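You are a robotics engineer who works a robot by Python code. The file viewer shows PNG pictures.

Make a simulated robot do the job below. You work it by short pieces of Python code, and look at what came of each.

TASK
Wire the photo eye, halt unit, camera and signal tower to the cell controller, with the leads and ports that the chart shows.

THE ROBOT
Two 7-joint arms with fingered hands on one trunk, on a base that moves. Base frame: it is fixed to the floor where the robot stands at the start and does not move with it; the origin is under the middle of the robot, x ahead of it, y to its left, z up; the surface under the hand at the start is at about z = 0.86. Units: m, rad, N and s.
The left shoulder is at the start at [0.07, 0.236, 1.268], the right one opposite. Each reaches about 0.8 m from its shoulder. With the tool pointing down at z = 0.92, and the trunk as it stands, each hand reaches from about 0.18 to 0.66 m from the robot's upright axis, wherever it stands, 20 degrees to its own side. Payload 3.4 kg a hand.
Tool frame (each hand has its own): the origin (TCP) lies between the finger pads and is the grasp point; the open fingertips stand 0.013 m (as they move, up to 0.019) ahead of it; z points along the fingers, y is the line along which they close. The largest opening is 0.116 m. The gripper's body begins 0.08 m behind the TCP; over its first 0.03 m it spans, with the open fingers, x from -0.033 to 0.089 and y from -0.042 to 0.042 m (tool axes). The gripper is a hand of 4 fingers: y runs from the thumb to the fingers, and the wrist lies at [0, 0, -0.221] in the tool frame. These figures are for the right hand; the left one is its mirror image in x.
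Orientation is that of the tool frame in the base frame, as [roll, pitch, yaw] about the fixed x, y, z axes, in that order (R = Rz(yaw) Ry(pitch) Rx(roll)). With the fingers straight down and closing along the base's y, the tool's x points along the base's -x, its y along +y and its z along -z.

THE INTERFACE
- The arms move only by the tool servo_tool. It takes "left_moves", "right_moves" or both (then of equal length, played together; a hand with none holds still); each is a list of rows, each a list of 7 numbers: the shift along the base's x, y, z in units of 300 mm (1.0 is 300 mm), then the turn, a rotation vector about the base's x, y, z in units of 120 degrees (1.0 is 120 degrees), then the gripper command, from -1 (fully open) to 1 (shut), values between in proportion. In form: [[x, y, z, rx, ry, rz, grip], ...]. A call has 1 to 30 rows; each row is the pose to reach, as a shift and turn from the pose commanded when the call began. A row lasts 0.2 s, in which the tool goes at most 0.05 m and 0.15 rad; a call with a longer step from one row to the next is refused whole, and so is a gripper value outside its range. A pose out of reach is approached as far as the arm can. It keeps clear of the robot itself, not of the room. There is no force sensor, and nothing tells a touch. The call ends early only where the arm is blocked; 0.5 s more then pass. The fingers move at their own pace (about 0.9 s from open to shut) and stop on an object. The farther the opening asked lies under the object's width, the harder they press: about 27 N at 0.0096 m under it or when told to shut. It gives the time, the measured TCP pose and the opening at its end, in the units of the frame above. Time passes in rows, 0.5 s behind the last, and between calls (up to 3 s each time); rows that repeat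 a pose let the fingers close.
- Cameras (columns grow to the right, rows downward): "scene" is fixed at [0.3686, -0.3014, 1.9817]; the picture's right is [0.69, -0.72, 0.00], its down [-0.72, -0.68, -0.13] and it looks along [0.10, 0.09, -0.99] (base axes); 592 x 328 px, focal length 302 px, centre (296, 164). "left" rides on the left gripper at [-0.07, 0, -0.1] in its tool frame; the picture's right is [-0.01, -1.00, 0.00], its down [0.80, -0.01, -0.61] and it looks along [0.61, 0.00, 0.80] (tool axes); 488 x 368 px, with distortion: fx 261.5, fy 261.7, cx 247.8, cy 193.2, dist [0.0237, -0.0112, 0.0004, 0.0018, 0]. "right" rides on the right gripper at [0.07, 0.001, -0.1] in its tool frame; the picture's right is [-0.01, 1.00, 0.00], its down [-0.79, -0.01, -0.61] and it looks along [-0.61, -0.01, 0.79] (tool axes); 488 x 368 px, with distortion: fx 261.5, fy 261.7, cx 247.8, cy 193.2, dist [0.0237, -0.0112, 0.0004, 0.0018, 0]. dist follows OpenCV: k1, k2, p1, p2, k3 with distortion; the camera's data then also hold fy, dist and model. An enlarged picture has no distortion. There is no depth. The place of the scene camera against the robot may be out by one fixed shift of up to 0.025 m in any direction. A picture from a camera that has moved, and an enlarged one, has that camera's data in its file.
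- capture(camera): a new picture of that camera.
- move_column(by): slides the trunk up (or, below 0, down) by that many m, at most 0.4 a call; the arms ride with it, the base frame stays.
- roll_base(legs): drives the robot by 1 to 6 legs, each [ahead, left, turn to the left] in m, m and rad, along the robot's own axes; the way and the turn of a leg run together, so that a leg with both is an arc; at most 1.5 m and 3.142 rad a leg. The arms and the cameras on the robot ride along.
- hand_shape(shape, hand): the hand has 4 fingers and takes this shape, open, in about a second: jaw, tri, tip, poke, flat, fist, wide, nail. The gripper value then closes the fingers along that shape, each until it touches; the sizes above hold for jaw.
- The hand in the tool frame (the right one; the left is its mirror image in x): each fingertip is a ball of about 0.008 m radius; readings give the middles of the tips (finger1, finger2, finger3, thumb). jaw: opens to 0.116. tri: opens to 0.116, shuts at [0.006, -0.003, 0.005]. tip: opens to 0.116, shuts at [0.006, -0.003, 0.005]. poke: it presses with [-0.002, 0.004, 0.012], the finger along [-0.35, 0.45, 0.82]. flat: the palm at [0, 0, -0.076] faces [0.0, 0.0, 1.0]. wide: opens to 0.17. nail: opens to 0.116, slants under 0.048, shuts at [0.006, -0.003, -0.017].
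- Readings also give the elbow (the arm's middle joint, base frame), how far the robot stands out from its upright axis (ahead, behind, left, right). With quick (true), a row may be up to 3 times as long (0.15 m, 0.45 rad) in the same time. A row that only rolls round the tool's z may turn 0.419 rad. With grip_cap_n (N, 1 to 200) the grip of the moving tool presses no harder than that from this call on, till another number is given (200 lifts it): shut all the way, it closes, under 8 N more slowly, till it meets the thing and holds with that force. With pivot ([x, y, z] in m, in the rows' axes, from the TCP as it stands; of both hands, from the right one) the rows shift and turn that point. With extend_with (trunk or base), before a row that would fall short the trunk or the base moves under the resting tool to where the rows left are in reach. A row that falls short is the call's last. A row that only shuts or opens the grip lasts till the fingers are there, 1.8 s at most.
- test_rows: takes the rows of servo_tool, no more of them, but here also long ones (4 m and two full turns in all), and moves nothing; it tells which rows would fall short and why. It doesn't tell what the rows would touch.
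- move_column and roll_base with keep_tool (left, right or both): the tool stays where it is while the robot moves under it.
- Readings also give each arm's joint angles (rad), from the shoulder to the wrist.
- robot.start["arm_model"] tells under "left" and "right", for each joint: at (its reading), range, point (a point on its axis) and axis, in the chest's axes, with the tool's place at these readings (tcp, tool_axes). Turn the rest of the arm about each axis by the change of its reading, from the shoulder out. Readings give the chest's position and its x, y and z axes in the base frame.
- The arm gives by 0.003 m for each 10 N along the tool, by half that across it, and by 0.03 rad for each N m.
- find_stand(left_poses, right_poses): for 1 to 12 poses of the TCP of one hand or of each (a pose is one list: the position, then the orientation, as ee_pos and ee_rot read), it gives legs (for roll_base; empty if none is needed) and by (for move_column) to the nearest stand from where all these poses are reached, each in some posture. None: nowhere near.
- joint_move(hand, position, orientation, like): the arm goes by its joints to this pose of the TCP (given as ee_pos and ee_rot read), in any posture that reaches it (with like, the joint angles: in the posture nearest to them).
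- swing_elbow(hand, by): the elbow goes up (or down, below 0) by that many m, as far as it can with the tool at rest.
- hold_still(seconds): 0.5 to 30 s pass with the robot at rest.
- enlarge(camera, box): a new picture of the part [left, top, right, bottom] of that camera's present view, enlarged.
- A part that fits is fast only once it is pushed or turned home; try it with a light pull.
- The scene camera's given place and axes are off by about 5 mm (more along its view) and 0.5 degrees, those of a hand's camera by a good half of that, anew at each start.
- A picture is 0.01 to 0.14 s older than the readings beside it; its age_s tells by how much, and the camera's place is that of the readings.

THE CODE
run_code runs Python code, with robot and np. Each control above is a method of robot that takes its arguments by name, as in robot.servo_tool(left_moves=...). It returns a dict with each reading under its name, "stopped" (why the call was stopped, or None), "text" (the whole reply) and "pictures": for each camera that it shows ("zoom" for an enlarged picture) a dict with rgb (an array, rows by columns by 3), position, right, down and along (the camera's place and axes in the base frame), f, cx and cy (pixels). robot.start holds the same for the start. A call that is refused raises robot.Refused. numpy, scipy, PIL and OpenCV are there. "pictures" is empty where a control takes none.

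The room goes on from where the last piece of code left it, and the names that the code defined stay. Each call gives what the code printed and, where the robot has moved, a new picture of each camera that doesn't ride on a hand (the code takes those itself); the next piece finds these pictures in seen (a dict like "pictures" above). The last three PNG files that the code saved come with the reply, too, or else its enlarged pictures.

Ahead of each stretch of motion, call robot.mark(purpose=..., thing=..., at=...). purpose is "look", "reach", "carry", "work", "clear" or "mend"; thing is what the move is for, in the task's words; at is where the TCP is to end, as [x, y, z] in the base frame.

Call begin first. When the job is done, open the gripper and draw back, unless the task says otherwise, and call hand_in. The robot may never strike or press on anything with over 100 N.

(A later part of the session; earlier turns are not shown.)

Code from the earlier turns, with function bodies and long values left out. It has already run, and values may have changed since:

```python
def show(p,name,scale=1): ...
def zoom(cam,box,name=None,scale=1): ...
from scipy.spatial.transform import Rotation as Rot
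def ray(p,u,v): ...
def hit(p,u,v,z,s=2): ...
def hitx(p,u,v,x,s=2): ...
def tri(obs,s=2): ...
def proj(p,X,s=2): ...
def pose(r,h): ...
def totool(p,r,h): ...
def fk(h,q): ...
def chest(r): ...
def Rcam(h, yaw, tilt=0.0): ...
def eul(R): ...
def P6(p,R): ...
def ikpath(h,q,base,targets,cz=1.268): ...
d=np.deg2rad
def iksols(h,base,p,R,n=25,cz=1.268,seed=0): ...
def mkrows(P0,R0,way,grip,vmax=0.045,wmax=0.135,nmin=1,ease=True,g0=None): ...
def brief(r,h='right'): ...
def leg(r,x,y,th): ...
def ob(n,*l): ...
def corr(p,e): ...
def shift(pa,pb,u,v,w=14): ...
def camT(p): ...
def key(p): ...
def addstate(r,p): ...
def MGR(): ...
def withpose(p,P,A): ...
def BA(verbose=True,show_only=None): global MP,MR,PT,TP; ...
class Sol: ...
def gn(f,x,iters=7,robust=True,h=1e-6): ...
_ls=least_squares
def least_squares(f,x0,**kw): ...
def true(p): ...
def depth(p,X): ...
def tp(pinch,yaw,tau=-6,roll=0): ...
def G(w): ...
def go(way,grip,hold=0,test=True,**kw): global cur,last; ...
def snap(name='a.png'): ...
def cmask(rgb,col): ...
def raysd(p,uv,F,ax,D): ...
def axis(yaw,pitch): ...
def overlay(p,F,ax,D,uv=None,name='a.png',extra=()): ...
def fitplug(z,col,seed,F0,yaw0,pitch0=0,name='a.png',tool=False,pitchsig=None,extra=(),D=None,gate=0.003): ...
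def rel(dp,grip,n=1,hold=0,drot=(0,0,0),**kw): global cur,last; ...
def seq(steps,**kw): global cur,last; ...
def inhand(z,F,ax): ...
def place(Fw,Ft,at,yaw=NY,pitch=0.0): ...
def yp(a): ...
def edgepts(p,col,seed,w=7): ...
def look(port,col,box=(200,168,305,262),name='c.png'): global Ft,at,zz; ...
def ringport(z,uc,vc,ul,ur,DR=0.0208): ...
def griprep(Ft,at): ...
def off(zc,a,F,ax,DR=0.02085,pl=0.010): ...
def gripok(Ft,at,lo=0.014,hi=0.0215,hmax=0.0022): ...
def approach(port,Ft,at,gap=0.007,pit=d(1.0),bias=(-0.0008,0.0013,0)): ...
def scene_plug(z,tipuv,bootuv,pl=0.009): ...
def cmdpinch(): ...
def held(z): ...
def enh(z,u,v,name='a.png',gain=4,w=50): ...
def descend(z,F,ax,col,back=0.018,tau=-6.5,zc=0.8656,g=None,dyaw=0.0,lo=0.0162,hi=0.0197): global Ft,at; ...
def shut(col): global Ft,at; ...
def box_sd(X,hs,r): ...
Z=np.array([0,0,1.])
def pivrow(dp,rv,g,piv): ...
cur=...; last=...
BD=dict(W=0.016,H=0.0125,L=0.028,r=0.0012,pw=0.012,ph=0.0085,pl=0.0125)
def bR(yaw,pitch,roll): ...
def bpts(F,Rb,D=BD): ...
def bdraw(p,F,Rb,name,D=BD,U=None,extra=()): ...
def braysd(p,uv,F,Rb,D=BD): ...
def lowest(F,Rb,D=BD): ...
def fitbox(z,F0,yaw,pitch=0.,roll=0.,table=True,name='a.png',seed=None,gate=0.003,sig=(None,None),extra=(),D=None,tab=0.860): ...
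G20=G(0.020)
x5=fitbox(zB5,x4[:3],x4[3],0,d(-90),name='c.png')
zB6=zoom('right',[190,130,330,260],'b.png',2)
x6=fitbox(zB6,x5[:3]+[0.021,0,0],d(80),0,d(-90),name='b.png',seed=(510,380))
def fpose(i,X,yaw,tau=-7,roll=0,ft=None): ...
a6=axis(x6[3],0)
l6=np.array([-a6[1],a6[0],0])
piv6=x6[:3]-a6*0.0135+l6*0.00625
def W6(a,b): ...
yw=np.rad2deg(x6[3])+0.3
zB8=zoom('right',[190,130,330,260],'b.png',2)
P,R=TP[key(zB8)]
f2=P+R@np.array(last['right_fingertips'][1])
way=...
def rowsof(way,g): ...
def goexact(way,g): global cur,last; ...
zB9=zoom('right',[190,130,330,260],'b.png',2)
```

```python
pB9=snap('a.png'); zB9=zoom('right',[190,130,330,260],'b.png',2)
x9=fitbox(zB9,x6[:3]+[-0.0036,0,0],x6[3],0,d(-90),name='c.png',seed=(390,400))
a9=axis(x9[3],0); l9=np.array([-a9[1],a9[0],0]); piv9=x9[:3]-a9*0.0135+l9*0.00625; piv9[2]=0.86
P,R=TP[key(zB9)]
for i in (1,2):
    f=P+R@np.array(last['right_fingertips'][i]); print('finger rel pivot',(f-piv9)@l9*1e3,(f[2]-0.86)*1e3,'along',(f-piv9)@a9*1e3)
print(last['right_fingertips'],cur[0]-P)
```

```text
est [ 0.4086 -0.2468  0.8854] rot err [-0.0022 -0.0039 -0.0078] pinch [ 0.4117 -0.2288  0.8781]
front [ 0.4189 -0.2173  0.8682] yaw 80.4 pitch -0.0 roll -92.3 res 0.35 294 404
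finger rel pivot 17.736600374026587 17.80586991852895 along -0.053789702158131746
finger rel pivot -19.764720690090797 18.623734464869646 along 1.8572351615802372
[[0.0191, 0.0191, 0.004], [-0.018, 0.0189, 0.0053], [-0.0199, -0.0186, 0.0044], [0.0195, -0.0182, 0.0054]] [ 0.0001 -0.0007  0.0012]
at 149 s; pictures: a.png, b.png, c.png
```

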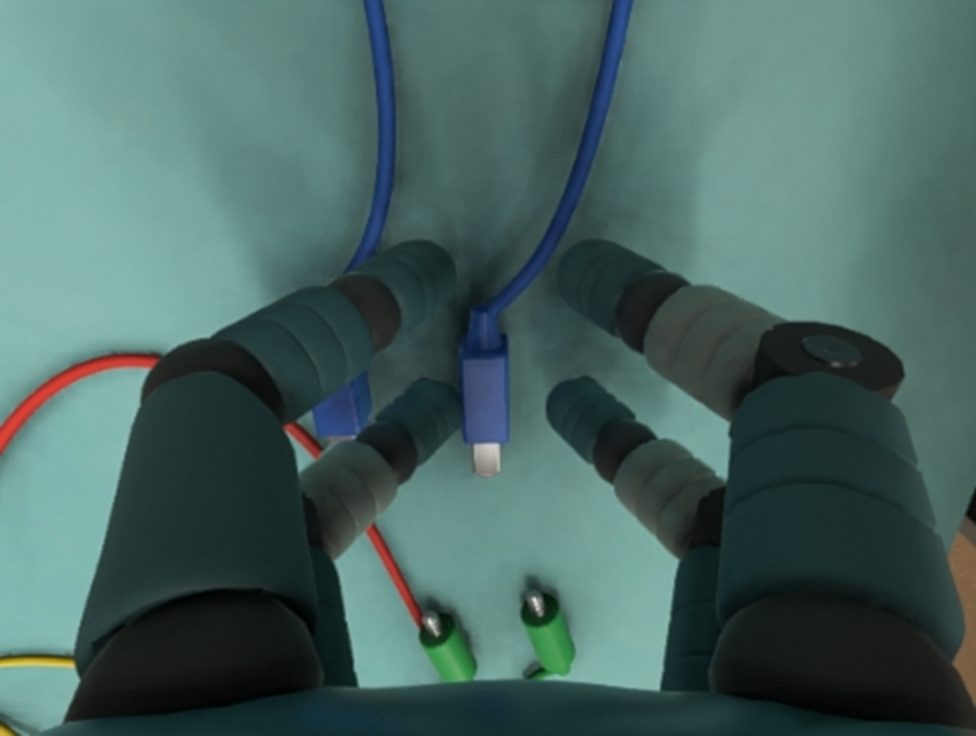

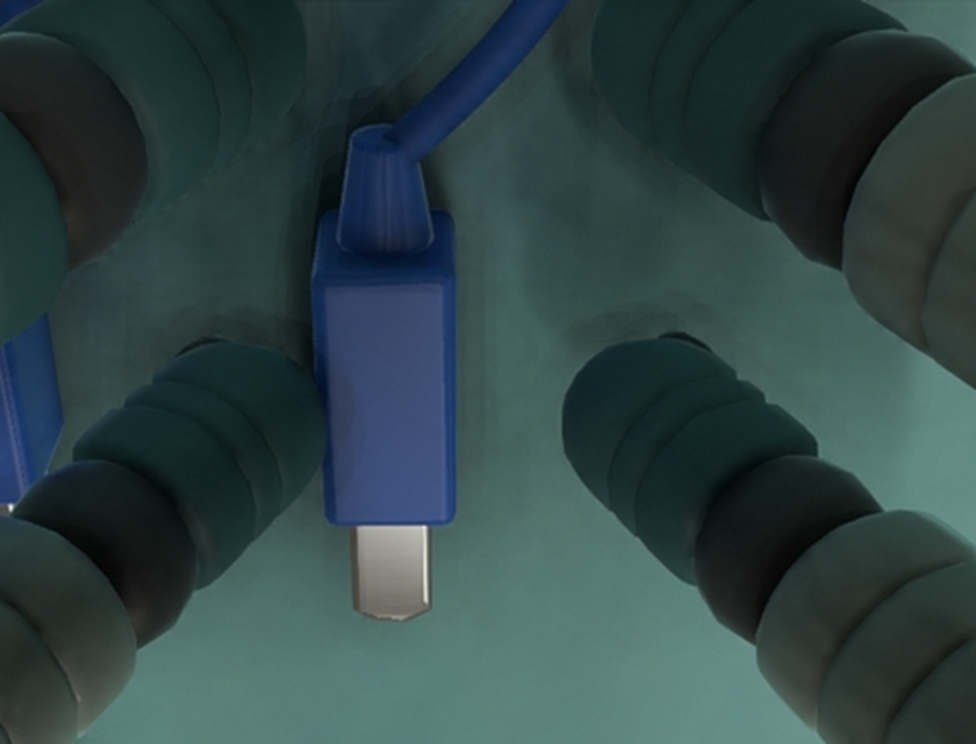

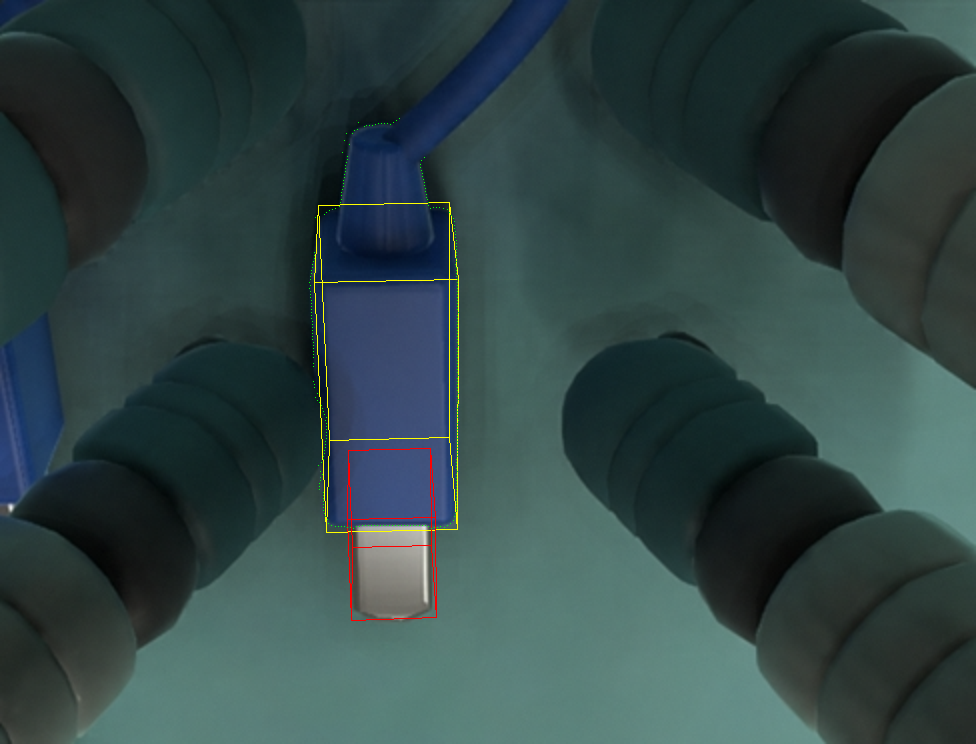

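```python
def W9(a,b): return piv9+l9*a*1e-3+Z*b*1e-3
yw=80.7; ft2=list(last['right_fingertips'][1])
go([fpose(1,W9(14,26),yw,roll=0,ft=ft2),fpose(1,W9(4,28),yw,roll=-1.5,ft=ft2),fpose(1,W9(1.6,23.0),yw,roll=-1.5,ft=ft2)],G20,vmax=0.009)
pp=snap(None); zB10=zoom('right',[170,130,330,260],'a.png',2)
def frep(z,piv,l,a):
    P,R=TP[key(z)]
    for i in (1,2):
        f=P+R@np.array(last['right_fingertips'][i]); print('finger%d rel pivot %.1f z %.1f along %.1f'%(i+1,(f-piv)@l*1e3,(f[2]-0.86)*1e3,(f-piv)@a*1e3))
    print(last['right_fingertips'],'cmd-est',(cur[0]-P)*1e3)
frep(zB10,piv9,l9,a9)
```

```text
t 149.8 stopped None pos [0.4248, -0.2507, 0.8906] rot [-3.112, -0.118, -1.746] w 0.0204 q [1.063, 2.049, -1.897, 2.435, -2.176, 0.995, 1.101] elbow [0.2536, -0.3847, 1.3082]
4 rows; want [ 0.4245 -0.2493  0.8909]
est [ 0.4253 -0.2497  0.8903] rot err [ 0.0024 -0.0042 -0.0085] pinch [ 0.4287 -0.2317  0.8831]
finger2 rel pivot 0.6 z 22.4 along -0.1
finger3 rel pivot -36.9 z 24.2 along 1.8
[[0.0191, 0.0191, 0.004], [-0.018, 0.0189, 0.0053], [-0.0199, -0.0186, 0.0044], [0.0195, -0.0182, 0.0054]] cmd-est [-0.7965  0.4375  0.6107]
at 150 s; pictures: scene, a.png
```

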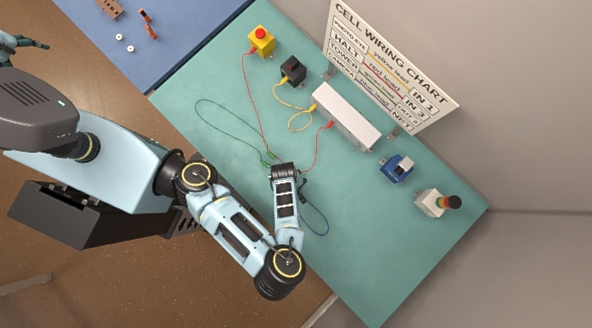

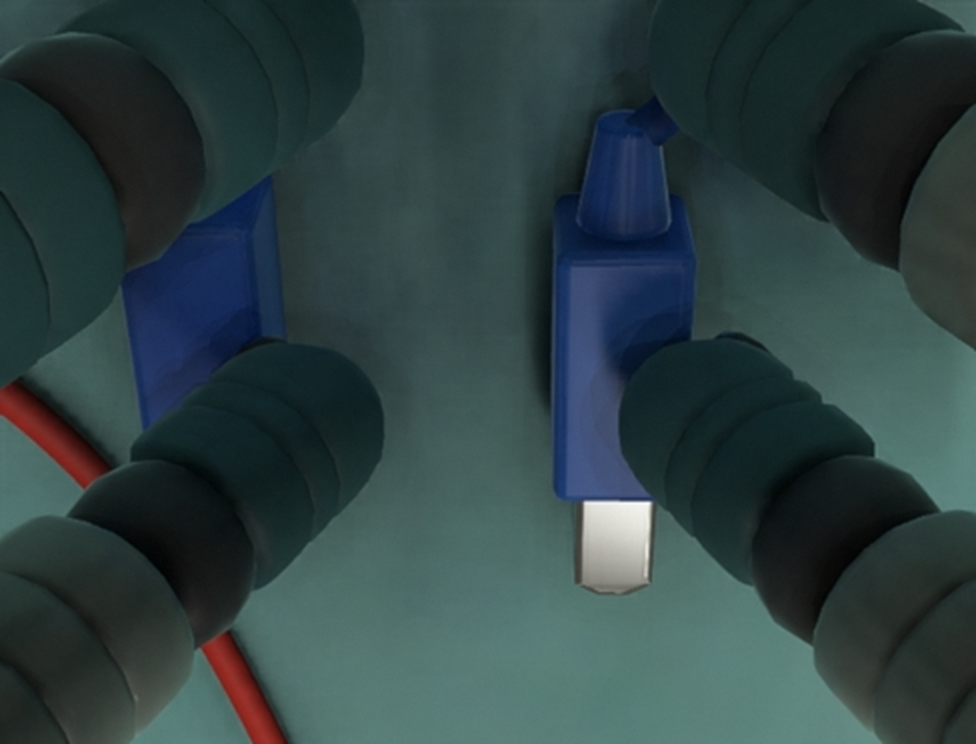

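```python
goexact([fpose(1,W9(a,b),yw,roll=r,ft=ft2) for a,b,r in ((1.6,21.3,-1.5),(5.5,21.0,-1),(10,19.8,0))],G20)
pp=snap('b.png'); zB11=zoom('right',[170,130,330,260],'a.png',2)
frep(zB11,piv9,l9,a9)
```

```text
t 150.9 stopped None pos [0.4167, -0.2489, 0.8873] rot [-3.14, -0.123, -1.743] w 0.0206 q [1.089, 2.042, -1.934, 2.431, -2.169, 1.012, 1.093] elbow [0.2553, -0.3844, 1.3049]
est [ 0.4166 -0.2486  0.8865] rot err [-0.0005 -0.0002 -0.0089] pinch [ 0.4197 -0.2306  0.8793]
Traceback (most recent call last):
  File "code134", line 3, in <module>
    frep(zB11,piv9,l9,a9)
    ~~~~^^^^^^^^^^^^^^^^^
  File "code133", line 6, in frep
    P,R=TP[key(z)]
        ~~^^^^^^^^
KeyError: (np.float64(0.4058), np.float64(-0.3045), np.float64(0.9936), np.float64(0.0903), np.float64(0.4973), np.float64(-0.8629))
at 151 s; pictures: scene, b.png, a.png
```

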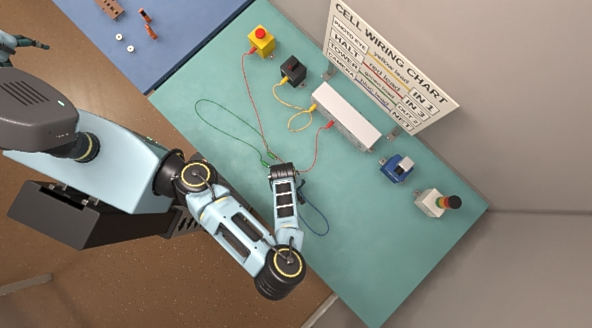

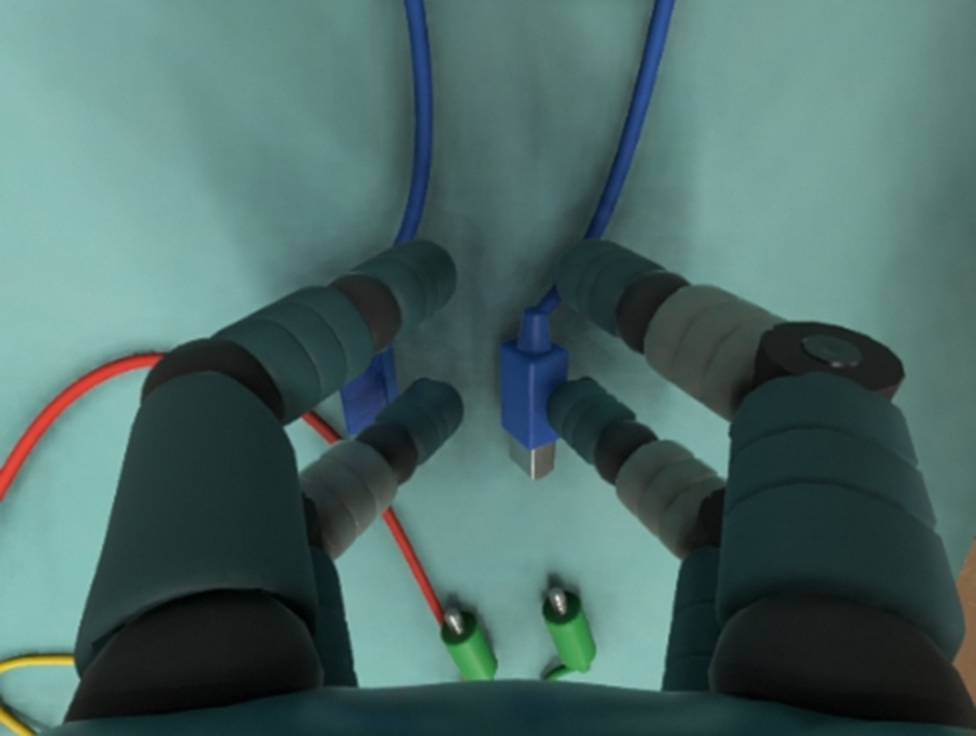

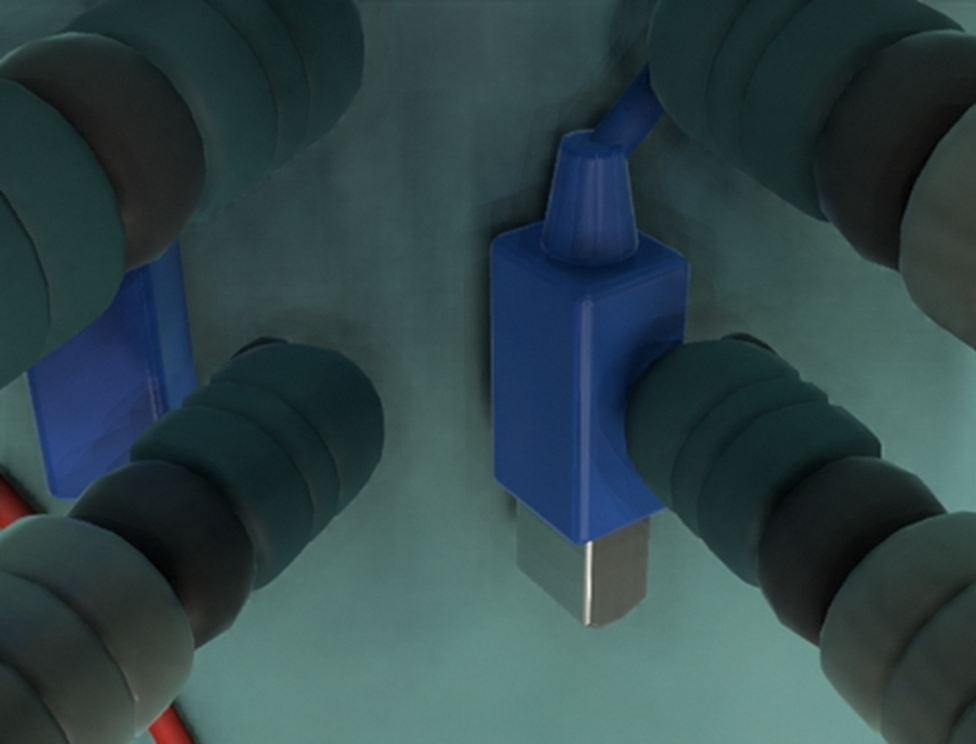

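```python
pp=snap(None); zB11=zoom('right',[170,130,330,260],None,2)
frep(zB11,piv9,l9,a9)
x11=fitbox(zB11,x9[:3]+l9*0.006+Z*0.0015,x9[3],0,d(-128),name='a.png',seed=(540,400))
def pivot_of(x,piv,l):
    V=bpts(x[:3],bR(*x[3:])); v=V[np.argsort(V[:,2])[:2]].mean(0); return (v-piv)@l*1e3
print('pivot',pivot_of(x11,piv9,l9)+1.2)
```

```text
est [ 0.4166 -0.2486  0.8865] rot err [-0.0004 -0.0002 -0.0089] pinch [ 0.4197 -0.2306  0.8793]
finger2 rel pivot 9.9 z 20.5 along 0.0
finger3 rel pivot -28.0 z 19.8 along 1.4
[[0.0191, 0.0191, 0.004], [-0.0183, 0.0193, 0.0038], [-0.0199, -0.0186, 0.0044], [0.0195, -0.0182, 0.0054]] cmd-est [-0.1824  0.6791  0.7083]
front [ 0.4134 -0.2178  0.8721] yaw 81.4 pitch 0.1 roll -118.6 res 1.09 249 373
pivot 1.148602795947811
at 151 s; pictures: a.png
```

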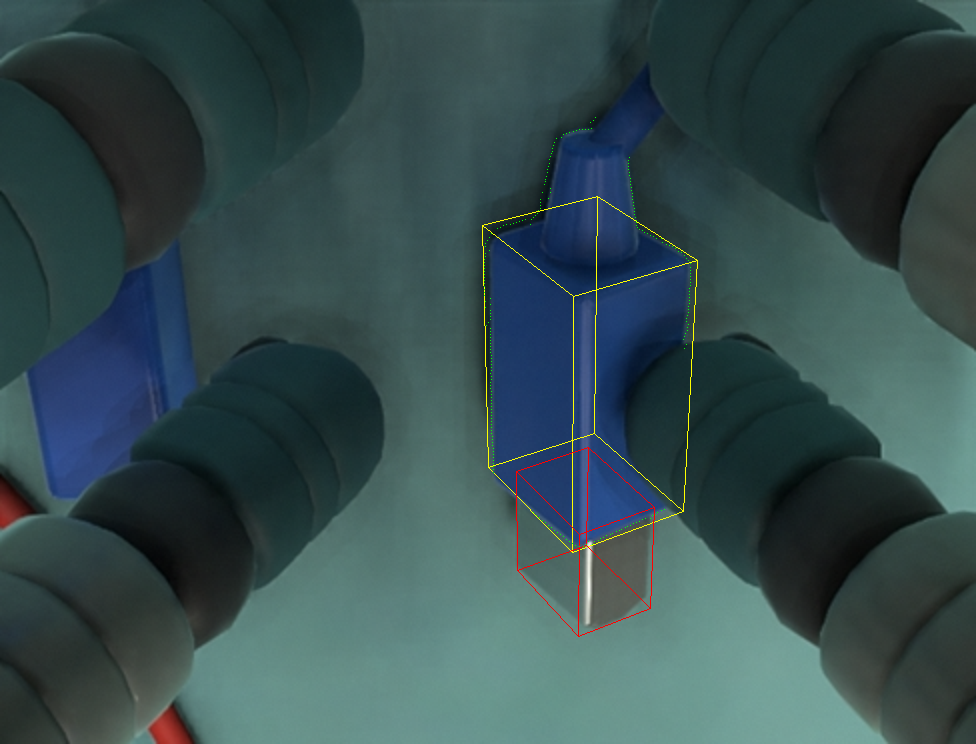

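```python
G17=G(0.017)
def goexact(way,g,**kw):
    global cur,last
    gs=g if isinstance(g,list) else [g]*len(way)
    rows=[r[:6]+[float(x)] for r,x in zip(rowsof(way,0),gs)]; t=robot.test_rows(right_moves=rows)['text']
    if 'fall short' in t: print(t); raise RuntimeError('short')
    last=robot.servo_tool(right_moves=rows,**kw); brief(last); cur=(np.array(way[-1][0]),way[-1][1])
st=((13.9,17.9,-7,G20),(17.2,15.4,-6.5,G20),(21.0,12.4,-6,G17),(23.8,9.2,-5.5,G17),(24.3,6.8,-5,G17))
goexact([fpose(1,W9(a,b),yw,tau=t,ft=ft2) for a,b,t,g in st],[s[3] for s in st])
pp=snap('b.png'); zB12=zoom('right',[190,130,330,260],'a.png',2)
pp=snap(None)
try: frep(zB12,piv9,l9,a9)
except Exception as e: print('key')
```

```text
t 152.7 stopped None pos [0.4032, -0.2463, 0.8744] rot [-3.139, -0.084, -1.742] w 0.0186 q [1.063, 2.059, -1.99, 2.428, -2.213, 0.92, 1.096] elbow [0.2486, -0.3802, 1.3101]
est [ 0.403  -0.2463  0.8743] rot err [ 0.0029 -0.0041 -0.0086] pinch [ 0.4061 -0.228   0.8677]
est [ 0.403  -0.2463  0.8743] rot err [ 0.0029 -0.0041 -0.0086] pinch [ 0.4061 -0.228   0.8677]
finger2 rel pivot 19.1 z 8.5 along 0.3
finger3 rel pivot -12.4 z 8.2 along 1.5
[[0.0191, 0.016, 0.0041], [-0.0184, 0.0146, 0.0042], [-0.0197, -0.0169, 0.0045], [0.0192, -0.0172, 0.0052]] cmd-est [-0.6357  0.5157 -0.6015]
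at 153 s; pictures: scene, b.png, a.png
```

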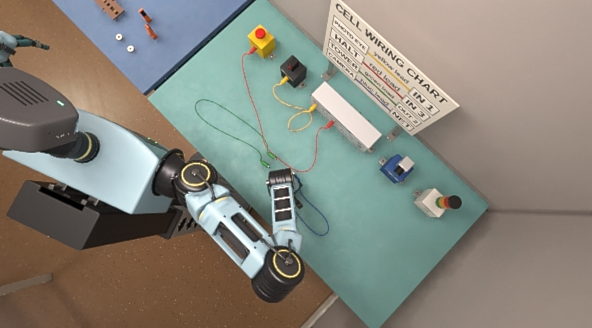

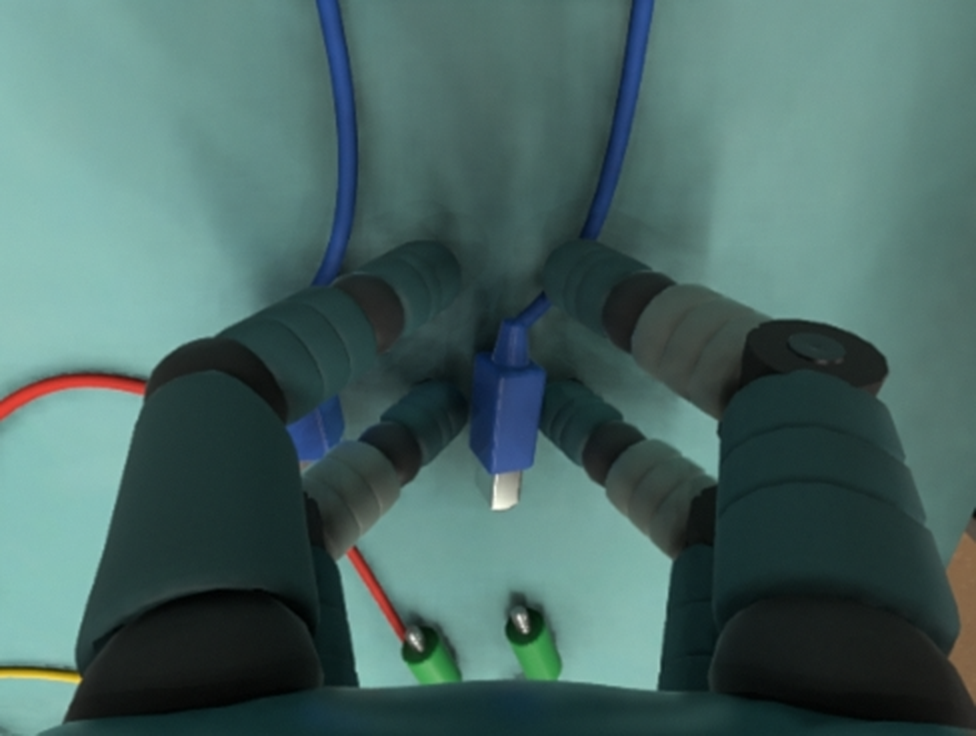

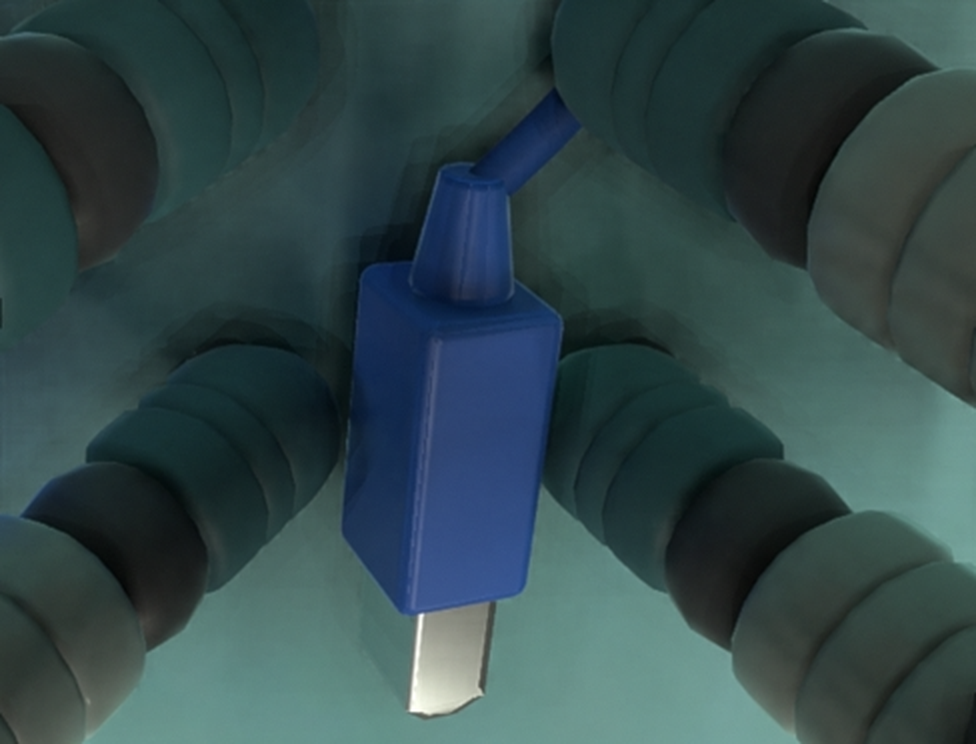

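```python
p=true(pp); P,R=TP[key(pp)]
def toolpt(p,u,v,xp):
    o,dd=ray(p,u/2,v/2); o=R.T@(o-P); dd=R.T@dd; return o+dd*(xp-o[0])/dd[0]
for u,v in ((438,408),(386,447),(345,490),(305,530)): print(np.round(toolpt(p,u,v,-0.019)*1e3,1))
for u,v in ((428,272),(365,315),(290,350),(195,390)): print(np.round(toolpt(p,u,v,0.019)*1e3,1))
x12=fitbox(zB12,x9[:3]+l9*0.009+Z*0.0015,d(75),0,d(-113),name='a.png',seed=(470,450))
print('pivot',pivot_of(x12,piv9,l9)+1.2)
print(last['right_joint angles'])
```

```text
[-19.  -17.1   6.1]
[-19.  -28.2  -8.4]
[-19.  -34.9 -21.7]
[-19.  -40.6 -32.2]
[ 19.  -16.5   6.5]
[ 19.  -26.5 -12. ]
[ 19.  -36.9 -23.9]
[ 19.  -48.  -34.9]
front [ 0.4092 -0.2176  0.8734] yaw 74.3 pitch 9.3 roll -111.7 res 0.35 342 431
pivot 4.525905792849499
[1.063, 2.059, -1.99, 2.428, -2.213, 0.92, 1.096]
at 153 s; pictures: a.png
```

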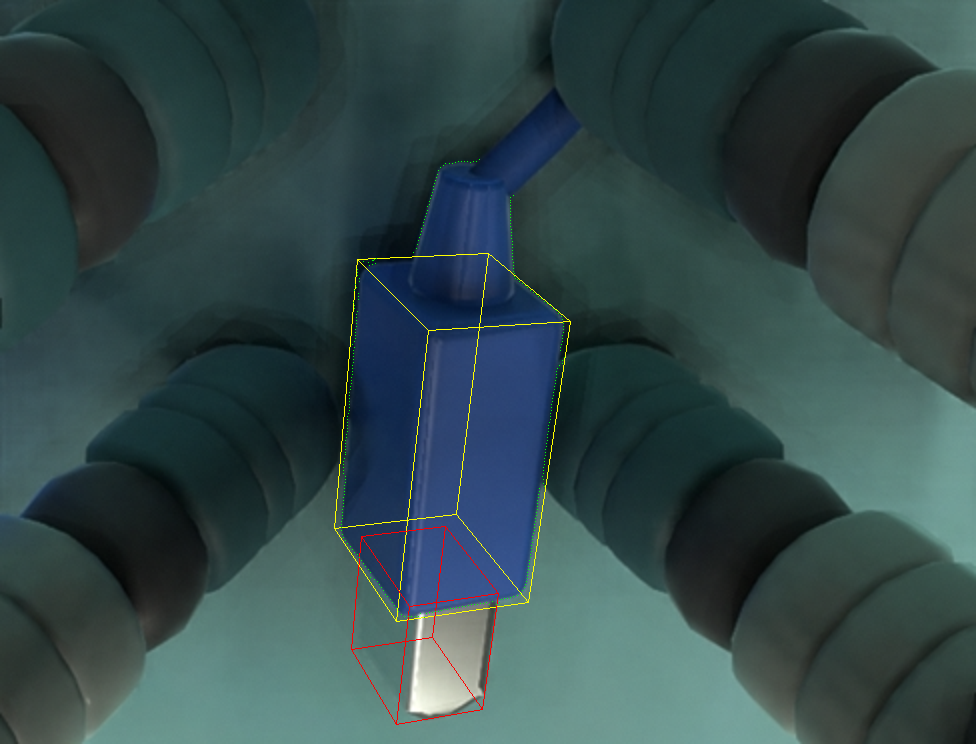

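```python
import itertools,time
def sim(par,path,T,state=None,dt=1e-4,rec=None):
    """path: list of (t,Ax,Az,Bx,Bz,roll_deg) in mm rel. pivot; par dict of arrays"""
    mf,mt,kt,m,dz=[np.asarray(par[k],float) for k in('mf','mt','kt','m','dz')]; n=len(mf); dx=par.get('dx',0*mf)
    hw,hh,rr=0.00625,0.008,0.0004; I=m*(hw*hw+hh*hh)/3*1.5; W=m*9.81
    if state is None: state=dict(x=np.full(n,-hw),z=np.full(n,hh),a=np.zeros(n),vx=np.zeros(n),vz=np.zeros(n),w=np.zeros(n),st=np.zeros((4,n)),sf=np.zeros((2,n)))
    S={k:v.copy() for k,v in state.items()}; x,z,a,vx,vz,w,st,sf=[S[k] for k in('x','z','a','vx','vz','w','st','sf')]
    pa=np.array(path,float); ts=np.arange(0,T,dt); Q=np.stack([np.interp(ts,pa[:,0],pa[:,i]) for i in range(1,6)],1); Q[:,:4]*=1e-3; Q[:,4]=np.deg2rad(Q[:,4]); dQ=np.gradient(Q,dt,axis=0)
    cx=np.array([-hw,hw,hw,-hw])[:,None]; cz=np.array([-hh,-hh,hh,hh])[:,None]; kT=15000.; kF=2500.; cT=0.35*np.sqrt(kT*m); cF=0.6*np.sqrt(kF*m); out=[]; Fm=np.zeros(n)
    for i in range(len(ts)):
        c,s=np.cos(a),np.sin(a); rx=c*cx-s*cz; rz=s*cx+c*cz; pen=-(z+rz); ux=vx-w*rz; uz=vz+w*rx
        N=np.where(pen>0,np.maximum(kT*pen-cT*uz,0),0); st+=ux*dt; lim=mt*N; np.clip(st,-lim/kT,lim/kT,out=st); Tx=np.clip(-kT*st-cT*ux,-lim,lim)
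        Fx=Tx.sum(0); Fz=N.sum(0)-W; M=(rx*N-rz*Tx).sum(0)-kt*1e-3*W*a-w*2e-4*W*0.2
        bx=Q[i,[0,2]][:,None]+dx*1e-3-x; bz=Q[i,[1,3]][:,None]+dz*1e-3-z; lx=c*bx+s*bz; lz=-s*bx+c*bz
        qx=np.clip(lx,-hw+rr,hw-rr); qz=np.clip(lz,-hh+rr,hh-rr); ex=lx-qx; ez=lz-qz; dd=np.hypot(ex,ez)+1e-9; pen=0.008+rr-dd
        nx=(c*ex-s*ez)/dd; nz=(s*ex+c*ez)/dd; px=c*qx-s*qz+rr*nx; pz=s*qx+c*qz+rr*nz
        ux=vx-w*pz-dQ[i,[0,2]][:,None]-dQ[i,4]*0.008*nz; uz=vz+w*px-dQ[i,[1,3]][:,None]+dQ[i,4]*0.008*nx
        N=np.where(pen>0,np.maximum(kF*pen+cF*(ux*nx+uz*nz),0),0); ut=-ux*nz+uz*nx; sf+=ut*dt; lim=mf*N; np.clip(sf,-lim/kF,lim/kF,out=sf); Tt=np.clip(-kF*sf-cF*ut,-lim,lim)
        fx=-N*nx-Tt*nz; fz=-N*nz+Tt*nx; Fx=Fx+fx.sum(0); Fz=Fz+fz.sum(0); M=M+(px*fz-pz*fx).sum(0); Fm=np.maximum(Fm,N.max(0))
        vx+=(Fx/m-3*vx)*dt; vz+=Fz/m*dt; w+=M/I*dt; x+=vx*dt; z+=vz*dt; a+=w*dt
        if rec and i%int(rec/dt)==0: out.append(-np.rad2deg(a.copy()))
    S['Fm']=Fm; S['rec']=np.array(out); return S
def mk(pts,dtp=0.12): return [(i*dtp,)+tuple(p) for i,p in enumerate(pts)],dtp*(len(pts)-1)+0.25
g=list(itertools.product([0.4,0.6,0.8,1.0,1.4],[0.25,0.35,0.5,0.7,1.0],[0,3,6,9,13,20,35],[0.01],[-0.7,0.4,1.5]))
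par=dict(zip(('mf','mt','kt','m','dz'),np.array(g).T))
t0=time.time()
far=(200,200)
S1=sim(par,*mk([(a,b)+far+(0,) for a,b in ((-23,13.2),(-20.3,13.3),(-15.3,18.7),(-8.8,22.7),(-2.8,24),(-1.9,24.3))]))
S1b=sim(par,*mk([(a,b)+far+(0,) for a,b in ((-1.9,24.3),(1.3,23.5),(4.6,22.6))]),state=S1)
S2=sim(par,*mk([(a,b)+far+(0,) for a,b in ((-22.2,13.3),(-20.2,12.7),(-15,15.8),(-9,18.5),(-2.7,19.8),(3.8,20.5))]))
S3=sim(par,*mk([(a,b,a-37,b+e,0) for a,b,e in ((-3.4,26,4),(-3.4,21.8,4),(1,22.2,3.5),(5.5,22.2,2.6),(10,21.6,1.6),(14,20.4,0.6),(17.5,19,0.5),(21.4,17.8,0.8))]))
S4=sim(par,*mk([(a,b,a-37.5,b+e,0) for a,b,e in ((0.6,26,1),(0.6,22.4,1),(1.2,20.6,1),(5.4,20.3,1),(9.9,19.1,0.7))]))
S4b=sim(par,*mk([(9.9,19.1,-27.6,19.8,0),(13.8,17.2,-23.7,17.9,0),(17,14.8,-20.5,15.4,0),(16.8,12,-14.7,12.4,0),(19,8.8,-12.5,9,0),(19.1,8.2,-12.4,8.2,0)]),state=S4)
th=lambda S:-np.rad2deg(S['a']); cc=lambda S:S['x']*1e3+6.25
err=np.minimum(abs(th(S1)-41)/8,2)+np.minimum(abs(cc(S1)-9.5)/3,2)+np.minimum(abs(th(S1b))/10,2)+np.minimum(abs(th(S2))/10,2)+np.minimum(abs(th(S3))/10,2)+np.minimum(abs(th(S4)-31)/6,2)+np.minimum(abs(th(S4b)-20)/15,2)
print(time.time()-t0)
for i in np.argsort(err)[:25]: print(g[i],round(err[i],1),[ (int(th(S)[i]),round(cc(S)[i])) for S in (S1,S1b,S2,S3,S4,S4b)])
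```

```text
26.146512746810913
(0.4, 0.5, 20, 0.01, 1.5) 4.1 [(0, 11), (0, 11), (0, 21), (0, 4), (33, 5), (0, 8)]
(0.4, 0.5, 20, 0.01, 0.4) 4.7 [(0, 12), (0, 12), (0, 22), (0, 4), (33, 5), (0, 8)]
(0.6, 0.5, 20, 0.01, 0.4) 4.8 [(0, 12), (0, 15), (0, 22), (0, 4), (33, 5), (0, 8)]
(0.8, 0.5, 20, 0.01, 0.4) 4.9 [(0, 13), (0, 15), (0, 22), (0, 7), (33, 5), (0, 8)]
(0.6, 0.5, 20, 0.01, 1.5) 5.0 [(0, 6), (0, 6), (0, 21), (0, 3), (33, 5), (0, 8)]
(0.4, 0.5, 35, 0.01, -0.7) 5.0 [(0, 13), (0, 18), (0, 23), (0, 5), (34, 5), (0, 8)]
(0.8, 0.5, 20, 0.01, 1.5) 5.0 [(0, 6), (0, 6), (0, 21), (0, 2), (33, 5), (0, 8)]
(0.4, 0.5, 35, 0.01, 0.4) 5.0 [(0, 8), (6, 9), (0, 23), (0, 4), (33, 5), (0, 8)]
(1.0, 0.35, 35, 0.01, 1.5) 5.0 [(0, 6), (0, 6), (0, 22), (0, 4), (33, 5), (0, 8)]
(0.4, 0.25, 6, 0.01, 0.4) 5.0 [(0, 8), (0, 11), (0, 23), (0, 4), (83, -14), (28, -42)]
(0.6, 0.5, 35, 0.01, -0.7) 5.0 [(0, 13), (0, 18), (0, 23), (0, 5), (34, 5), (0, 8)]
(0.6, 0.7, 35, 0.01, 1.5) 5.0 [(0, 11), (0, 11), (0, 21), (0, 3), (33, 5), (84, 10)]
(0.6, 0.25, 6, 0.01, 0.4) 5.0 [(0, 8), (0, 12), (0, 23), (0, 4), (83, -14), (28, 5)]
(0.8, 0.5, 35, 0.01, 0.4) 5.0 [(0, 9), (9, 10), (0, 23), (0, 8), (33, 5), (0, 8)]
(1.0, 0.5, 35, 0.01, 0.4) 5.1 [(0, 9), (9, 10), (0, 23), (0, 4), (33, 5), (0, 8)]
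(0.8, 0.5, 35, 0.01, -0.7) 5.1 [(0, 13), (0, 18), (0, 23), (0, 8), (34, 5), (0, 8)]
(1.4, 1.0, 35, 0.01, 1.5) 5.1 [(0, 11), (0, 11), (0, 25), (0, 9), (33, 5), (89, 10)]
(0.8, 0.35, 35, 0.01, 1.5) 5.1 [(0, 5), (0, 5), (0, 22), (0, 3), (33, 5), (0, 8)]
(0.6, 0.35, 35, 0.01, 1.5) 5.1 [(0, 5), (0, 5), (0, 22), (0, 4), (33, 5), (0, 8)]
(0.8, 0.25, 6, 0.01, 0.4) 5.1 [(0, 8), (0, 12), (0, 23), (0, 13), (83, -14), (30, 55)]
(1.4, 0.5, 35, 0.01, 0.4) 5.1 [(0, 9), (9, 10), (0, 23), (0, 4), (33, 5), (0, 8)]
(1.0, 0.5, 35, 0.01, -0.7) 5.1 [(0, 13), (0, 18), (0, 23), (0, 10), (34, 5), (0, 8)]
(0.8, 0.5, 35, 0.01, 1.5) 5.1 [(0, 5), (0, 5), (0, 22), (0, 3), (33, 5), (0, 8)]
(0.6, 0.5, 35, 0.01, 1.5) 5.1 [(0, 5), (0, 5), (0, 22), (0, 3), (33, 5), (0, 8)]
(0.4, 0.5, 35, 0.01, 1.5) 5.1 [(0, 5), (0, 5), (0, 22), (0, 4), (33, 5), (0, 8)]
at 153 s; pictures: none, as the robot has not moved
```

```python
g=list(itertools.product([0.5,0.8,1.2],[0.35,0.5,0.9],[12,30,100],[0.01],[-1,0,1],[-1,0,1]))
par=dict(zip(('mf','mt','kt','m','dz','dx'),np.array(g).T))
def P1(pts):
    out=[]
    for ax_,az,sp,bz in pts:
        r=np.arcsin((az-bz)/sp); out.append((ax_,az,ax_-sp*np.cos(r),bz,np.rad2deg(r)))
    return out
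cands={
'a':[(0.5,26,34,12),(0.5,21.7,34,9),(5.4,21.3,34,8.5),(9.9,20,34,8.3),(13.5,18,32,8.3),(17,15.3,30,8.3),(20,12,30,8.3),(22,8.3,30,8.3),(21.5,8.3,27,8.3)],
'b':[(-1.5,26,34,12),(-1.5,22,34,9),(4,22.2,34,8.5),(9,21.2,32,8.3),(13,19.2,30,8.3),(17,16.3,29,8.3),(20,12.6,29,8.3),(22,8.3,29,8.3),(21.5,8.3,27,8.3)],
'c':[(-1.5,26,34,12),(-1.5,22,34,9),(4,22.2,34,8.5),(9,21.2,32,8.3),(13,19.2,29,8.3),(17,16.3,28,10),(20,13.6,28,12),(22,11,28,11),(21.5,8.3,28,8.3)],
'd':[(-1.5,26,34,14),(-1.5,22,34,14),(4,22.2,34,13),(9,21.2,34,11.5),(13,19.2,32,9),(17,16.3,29,8.3),(20,12.6,29,8.3),(22,8.3,29,8.3),(21.5,8.3,27,8.3)],
}
for k,v in cands.items():
    S=sim(par,*mk(P1(v)),rec=0.12); ok=abs(th(S)-90)<15
    print(k,'ok',ok.mean().round(2),{n:[(float(u),round(float(ok[par[n]==u].mean()),2)) for u in np.unique(par[n])] for n in('mf','mt','kt','dz','dx')},'Fmax',S['Fm'].max().round(1))
    print('   median theta',np.median(S['rec'],1).round(0),' 10%',np.percentile(S['rec'],10,axis=1).round(0))
```

```text
a ok 0.93 {'mf': [(0.5, 0.91), (0.8, 0.94), (1.2, 0.94)], 'mt': [(0.35, 0.81), (0.5, 0.99), (0.9, 0.99)], 'kt': [(12.0, 0.93), (30.0, 0.9), (100.0, 0.96)], 'dz': [(-1.0, 1.0), (0.0, 0.89), (1.0, 0.9)], 'dx': [(-1.0, 0.98), (0.0, 0.93), (1.0, 0.89)]} Fmax 8.1
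   median theta [ 0.  1. 17. 33. 46. 61. 73. 83. 84. 84. 84.]  10% [ 0.  0. 16. 31. 44. 54. 67. 77. 78. 78. 78.]
b ok 0.94 {'mf': [(0.5, 0.89), (0.8, 0.96), (1.2, 0.96)], 'mt': [(0.35, 0.94), (0.5, 0.94), (0.9, 0.94)], 'kt': [(12.0, 1.0), (30.0, 0.96), (100.0, 0.85)], 'dz': [(-1.0, 1.0), (0.0, 1.0), (1.0, 0.81)], 'dx': [(-1.0, 1.0), (0.0, 0.96), (1.0, 0.85)]} Fmax 9.0
   median theta [ 0.  1. 19. 36. 50. 65. 77. 88. 89. 89. 89.]  10% [ 0.  0. 17. 35. 47. 61. 74. 85. 86. 86. 86.]
c ok 0.94 {'mf': [(0.5, 0.89), (0.8, 0.96), (1.2, 0.96)], 'mt': [(0.35, 0.94), (0.5, 0.94), (0.9, 0.94)], 'kt': [(12.0, 1.0), (30.0, 0.96), (100.0, 0.85)], 'dz': [(-1.0, 1.0), (0.0, 1.0), (1.0, 0.81)], 'dx': [(-1.0, 1.0), (0.0, 0.96), (1.0, 0.85)]} Fmax 10.5
   median theta [ 0.  1. 19. 36. 50. 63. 72. 82. 87. 87. 87.]  10% [ 0.  0. 17. 35. 46. 58. 67. 78. 84. 84. 84.]
d ok 0.92 {'mf': [(0.5, 0.85), (0.8, 0.94), (1.2, 0.98)], 'mt': [(0.35, 0.86), (0.5, 0.95), (0.9, 0.95)], 'kt': [(12.0, 0.96), (30.0, 0.91), (100.0, 0.89)], 'dz': [(-1.0, 0.96), (0.0, 0.95), (1.0, 0.85)], 'dx': [(-1.0, 1.0), (0.0, 0.96), (1.0, 0.8)]} Fmax 8.5
   median theta [ 0.  0. 18. 35. 51. 67. 79. 89. 90. 90. 90.]  10% [ 0. -0. 16. 34. 38. 50. 65. 77. 78. 78. 78.]
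at 153 s; pictures: none, as the robot has not moved
```

```python
G14=G(0.014)
robot.mark(purpose='mend',thing='roll the blue plug onto its wide side and pinch it',at=[0.395,-0.25,0.875])
c0=piv9+l9*0.005-a9*0.002
goexact([tp(c0+Z*0.0105,80,-7),tp(c0+Z*0.019,80,-7.5,roll=3),tp(c0-l9*0.002+Z*0.027,80,-7.5,roll=9),tp(c0-l9*0.008-a9*0.002+Z*0.0265,80,-7.5,roll=15)],[G(0.022),G(0.022),G(0.022),G14])
pp=snap('b.png'); zB13=zoom('right',[190,130,330,260],'a.png',2); pp=snap(None)
frep(zB13,piv9,l9,a9)
```

```text
t 154.2 stopped None pos [0.4111, -0.2532, 0.8931] rot [2.881, -0.127, -1.719] w 0.0139 q [1.084, 1.937, -1.819, 2.271, -1.789, 1.189, 0.873] elbow [0.2832, -0.3817, 1.2959]
est [ 0.4105 -0.2528  0.8927] rot err [ 0.     -0.0034 -0.0066] pinch [ 0.412  -0.2346  0.8855]
est [ 0.4105 -0.2528  0.8927] rot err [ 0.     -0.0034 -0.0066] pinch [ 0.412  -0.2346  0.8855]
finger2 rel pivot 7.9 z 29.7 along -3.8
finger3 rel pivot -13.4 z 25.2 along -4.6
[[0.0191, 0.0101, 0.0032], [-0.0196, 0.011, 0.0035], [-0.019, -0.0108, 0.0025], [0.019, -0.0135, 0.0037]] cmd-est [0.9244 0.6283 0.9862]
at 154 s; pictures: scene, b.png, a.png
```

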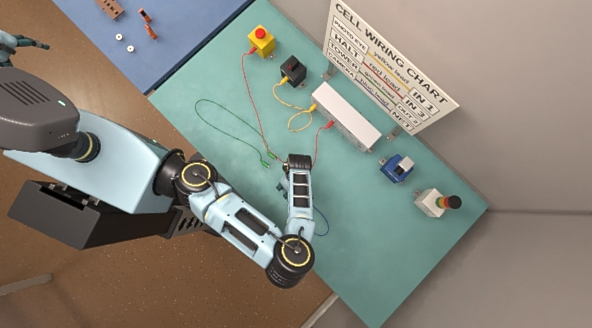

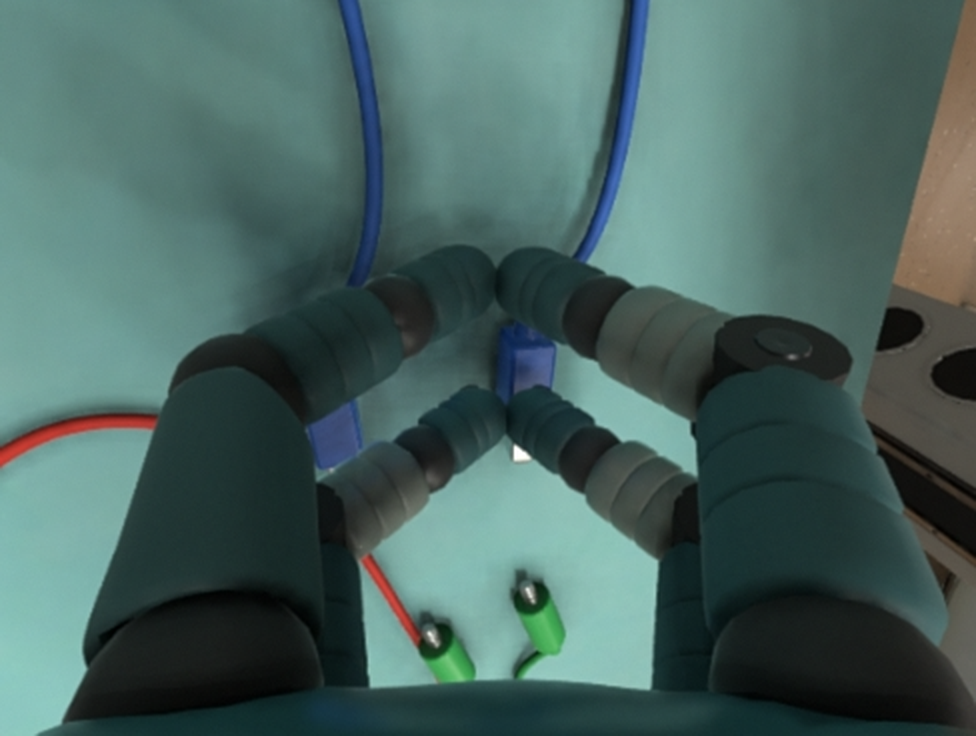

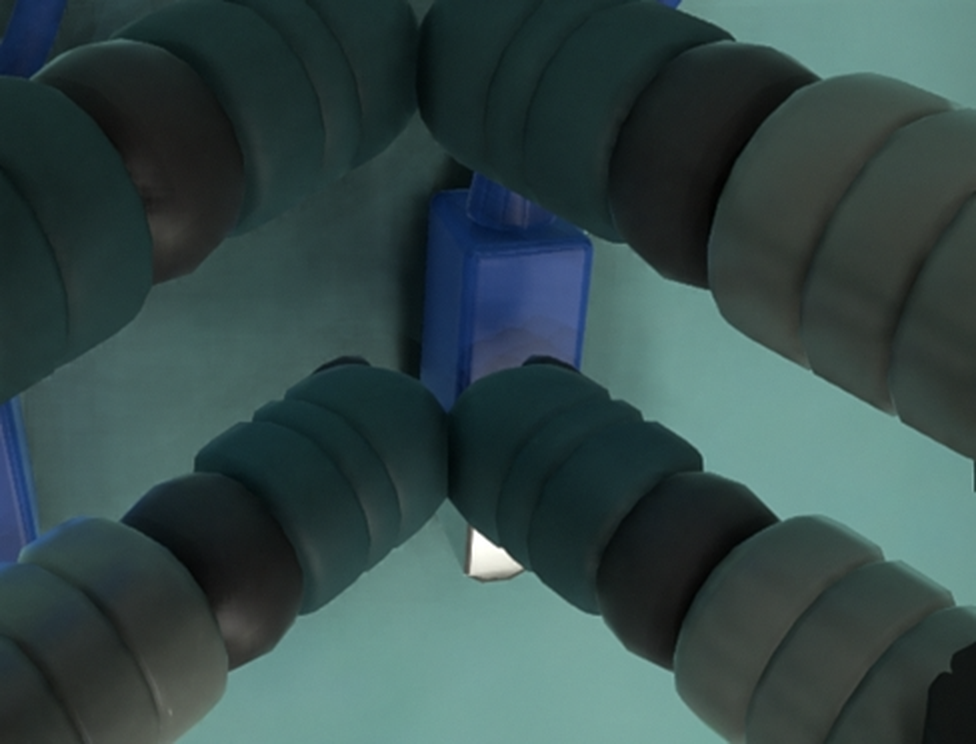

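```python
r=robot.capture(camera='right'); print([k for k in r.keys()]); print(r['text'][:900])
print(G14,G17,G20)
x13=fitbox(zB13,x9[:3]+l9*0.010,d(76),0,d(-90),name='a.png',seed=(520,300))
```

```text
['stopped', 'text', 'taken', 'pictures']
taken
0.7413793103448276 0.6896551724137931 0.6379310344827587
front [ 0.4076 -0.212   0.8691] yaw 77.7 pitch -0.0 roll -73.6 res 0.08 69 232
at 154 s; pictures: a.png
```

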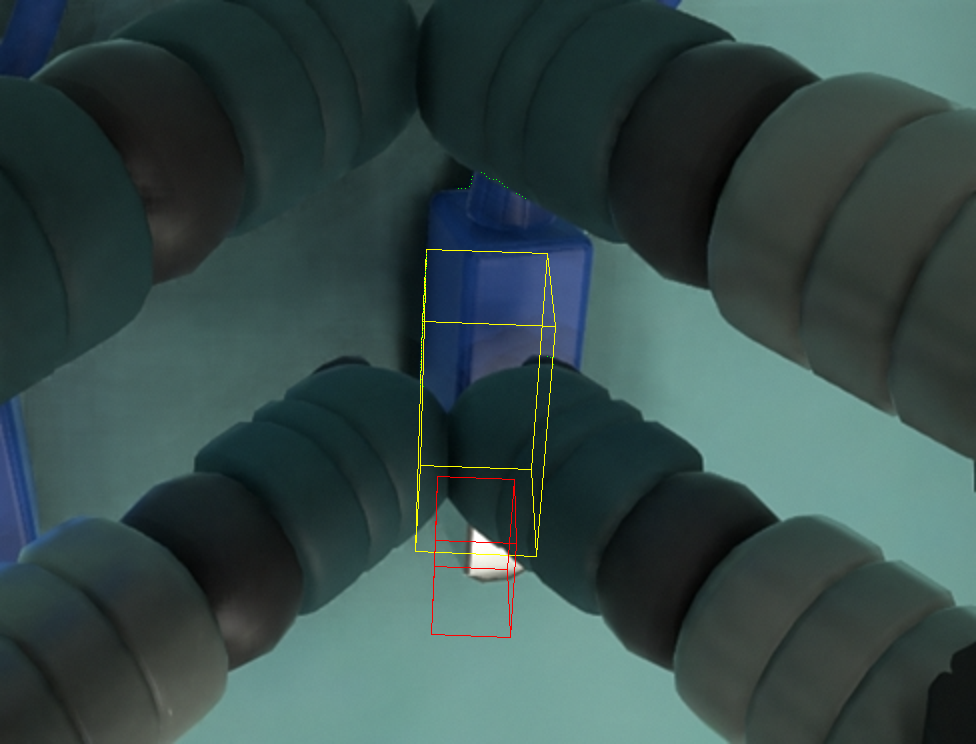

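```python
def fitpts(z,obs,x0,fixroll=True,D=BD,zc=0.868):
    """obs: list of (local point, (u,v)); plug standing on the table"""
    p=true(z)
    def f(y):
        Rb=bR(y[2],0,x0[5]); F=np.array([y[0],y[1],zc]); return np.concatenate([proj(p,F+Rb@np.array(l))-uv for l,uv in obs])
    s=_ls(f,[x0[0],x0[1],x0[3]],x_scale=[1e-3,1e-3,.05]); print('res',s.fun.round(0)); return np.r_[s.x[0],s.x[1],zc,s.x[2],0,x0[5]]
Rb=bR(0,0,d(-90)); loc=lambda a,l,u: Rb.T@np.array([a,l,u])*1e-3
x13=fitpts(zB13,[(loc(-26.3,-5.8,7.6),(468,246)),(loc(-26.3,5.8,7.6),(590,240)),(loc(-26.3,-5.8,-7.6),(432,193)),(loc(10.8,-3.7,5.7),(467,573))],np.r_[x9[:3]+l9*0.01,d(76),0,d(-90)])
print(x13[:3],np.rad2deg(x13[3])); bdraw(true(zB13),x13[:3],bR(*x13[3:]),'c.png')
aA=axis(x13[3],0); lA=np.array([-aA[1],aA[0],0]); pivA=x13[:3]-aA*0.018+lA*0.00625; pivA[2]=0.86
print('pivot rel piv9',(pivA-piv9)@l9*1e3)
```

```text
res [  3.   7.  -1.   4.  -3.  -3.  -1. -11.]
[ 0.4045 -0.2188  0.868 ] 77.06874805737826
pivot rel piv9 14.90240078314825
at 154 s; pictures: c.png
```

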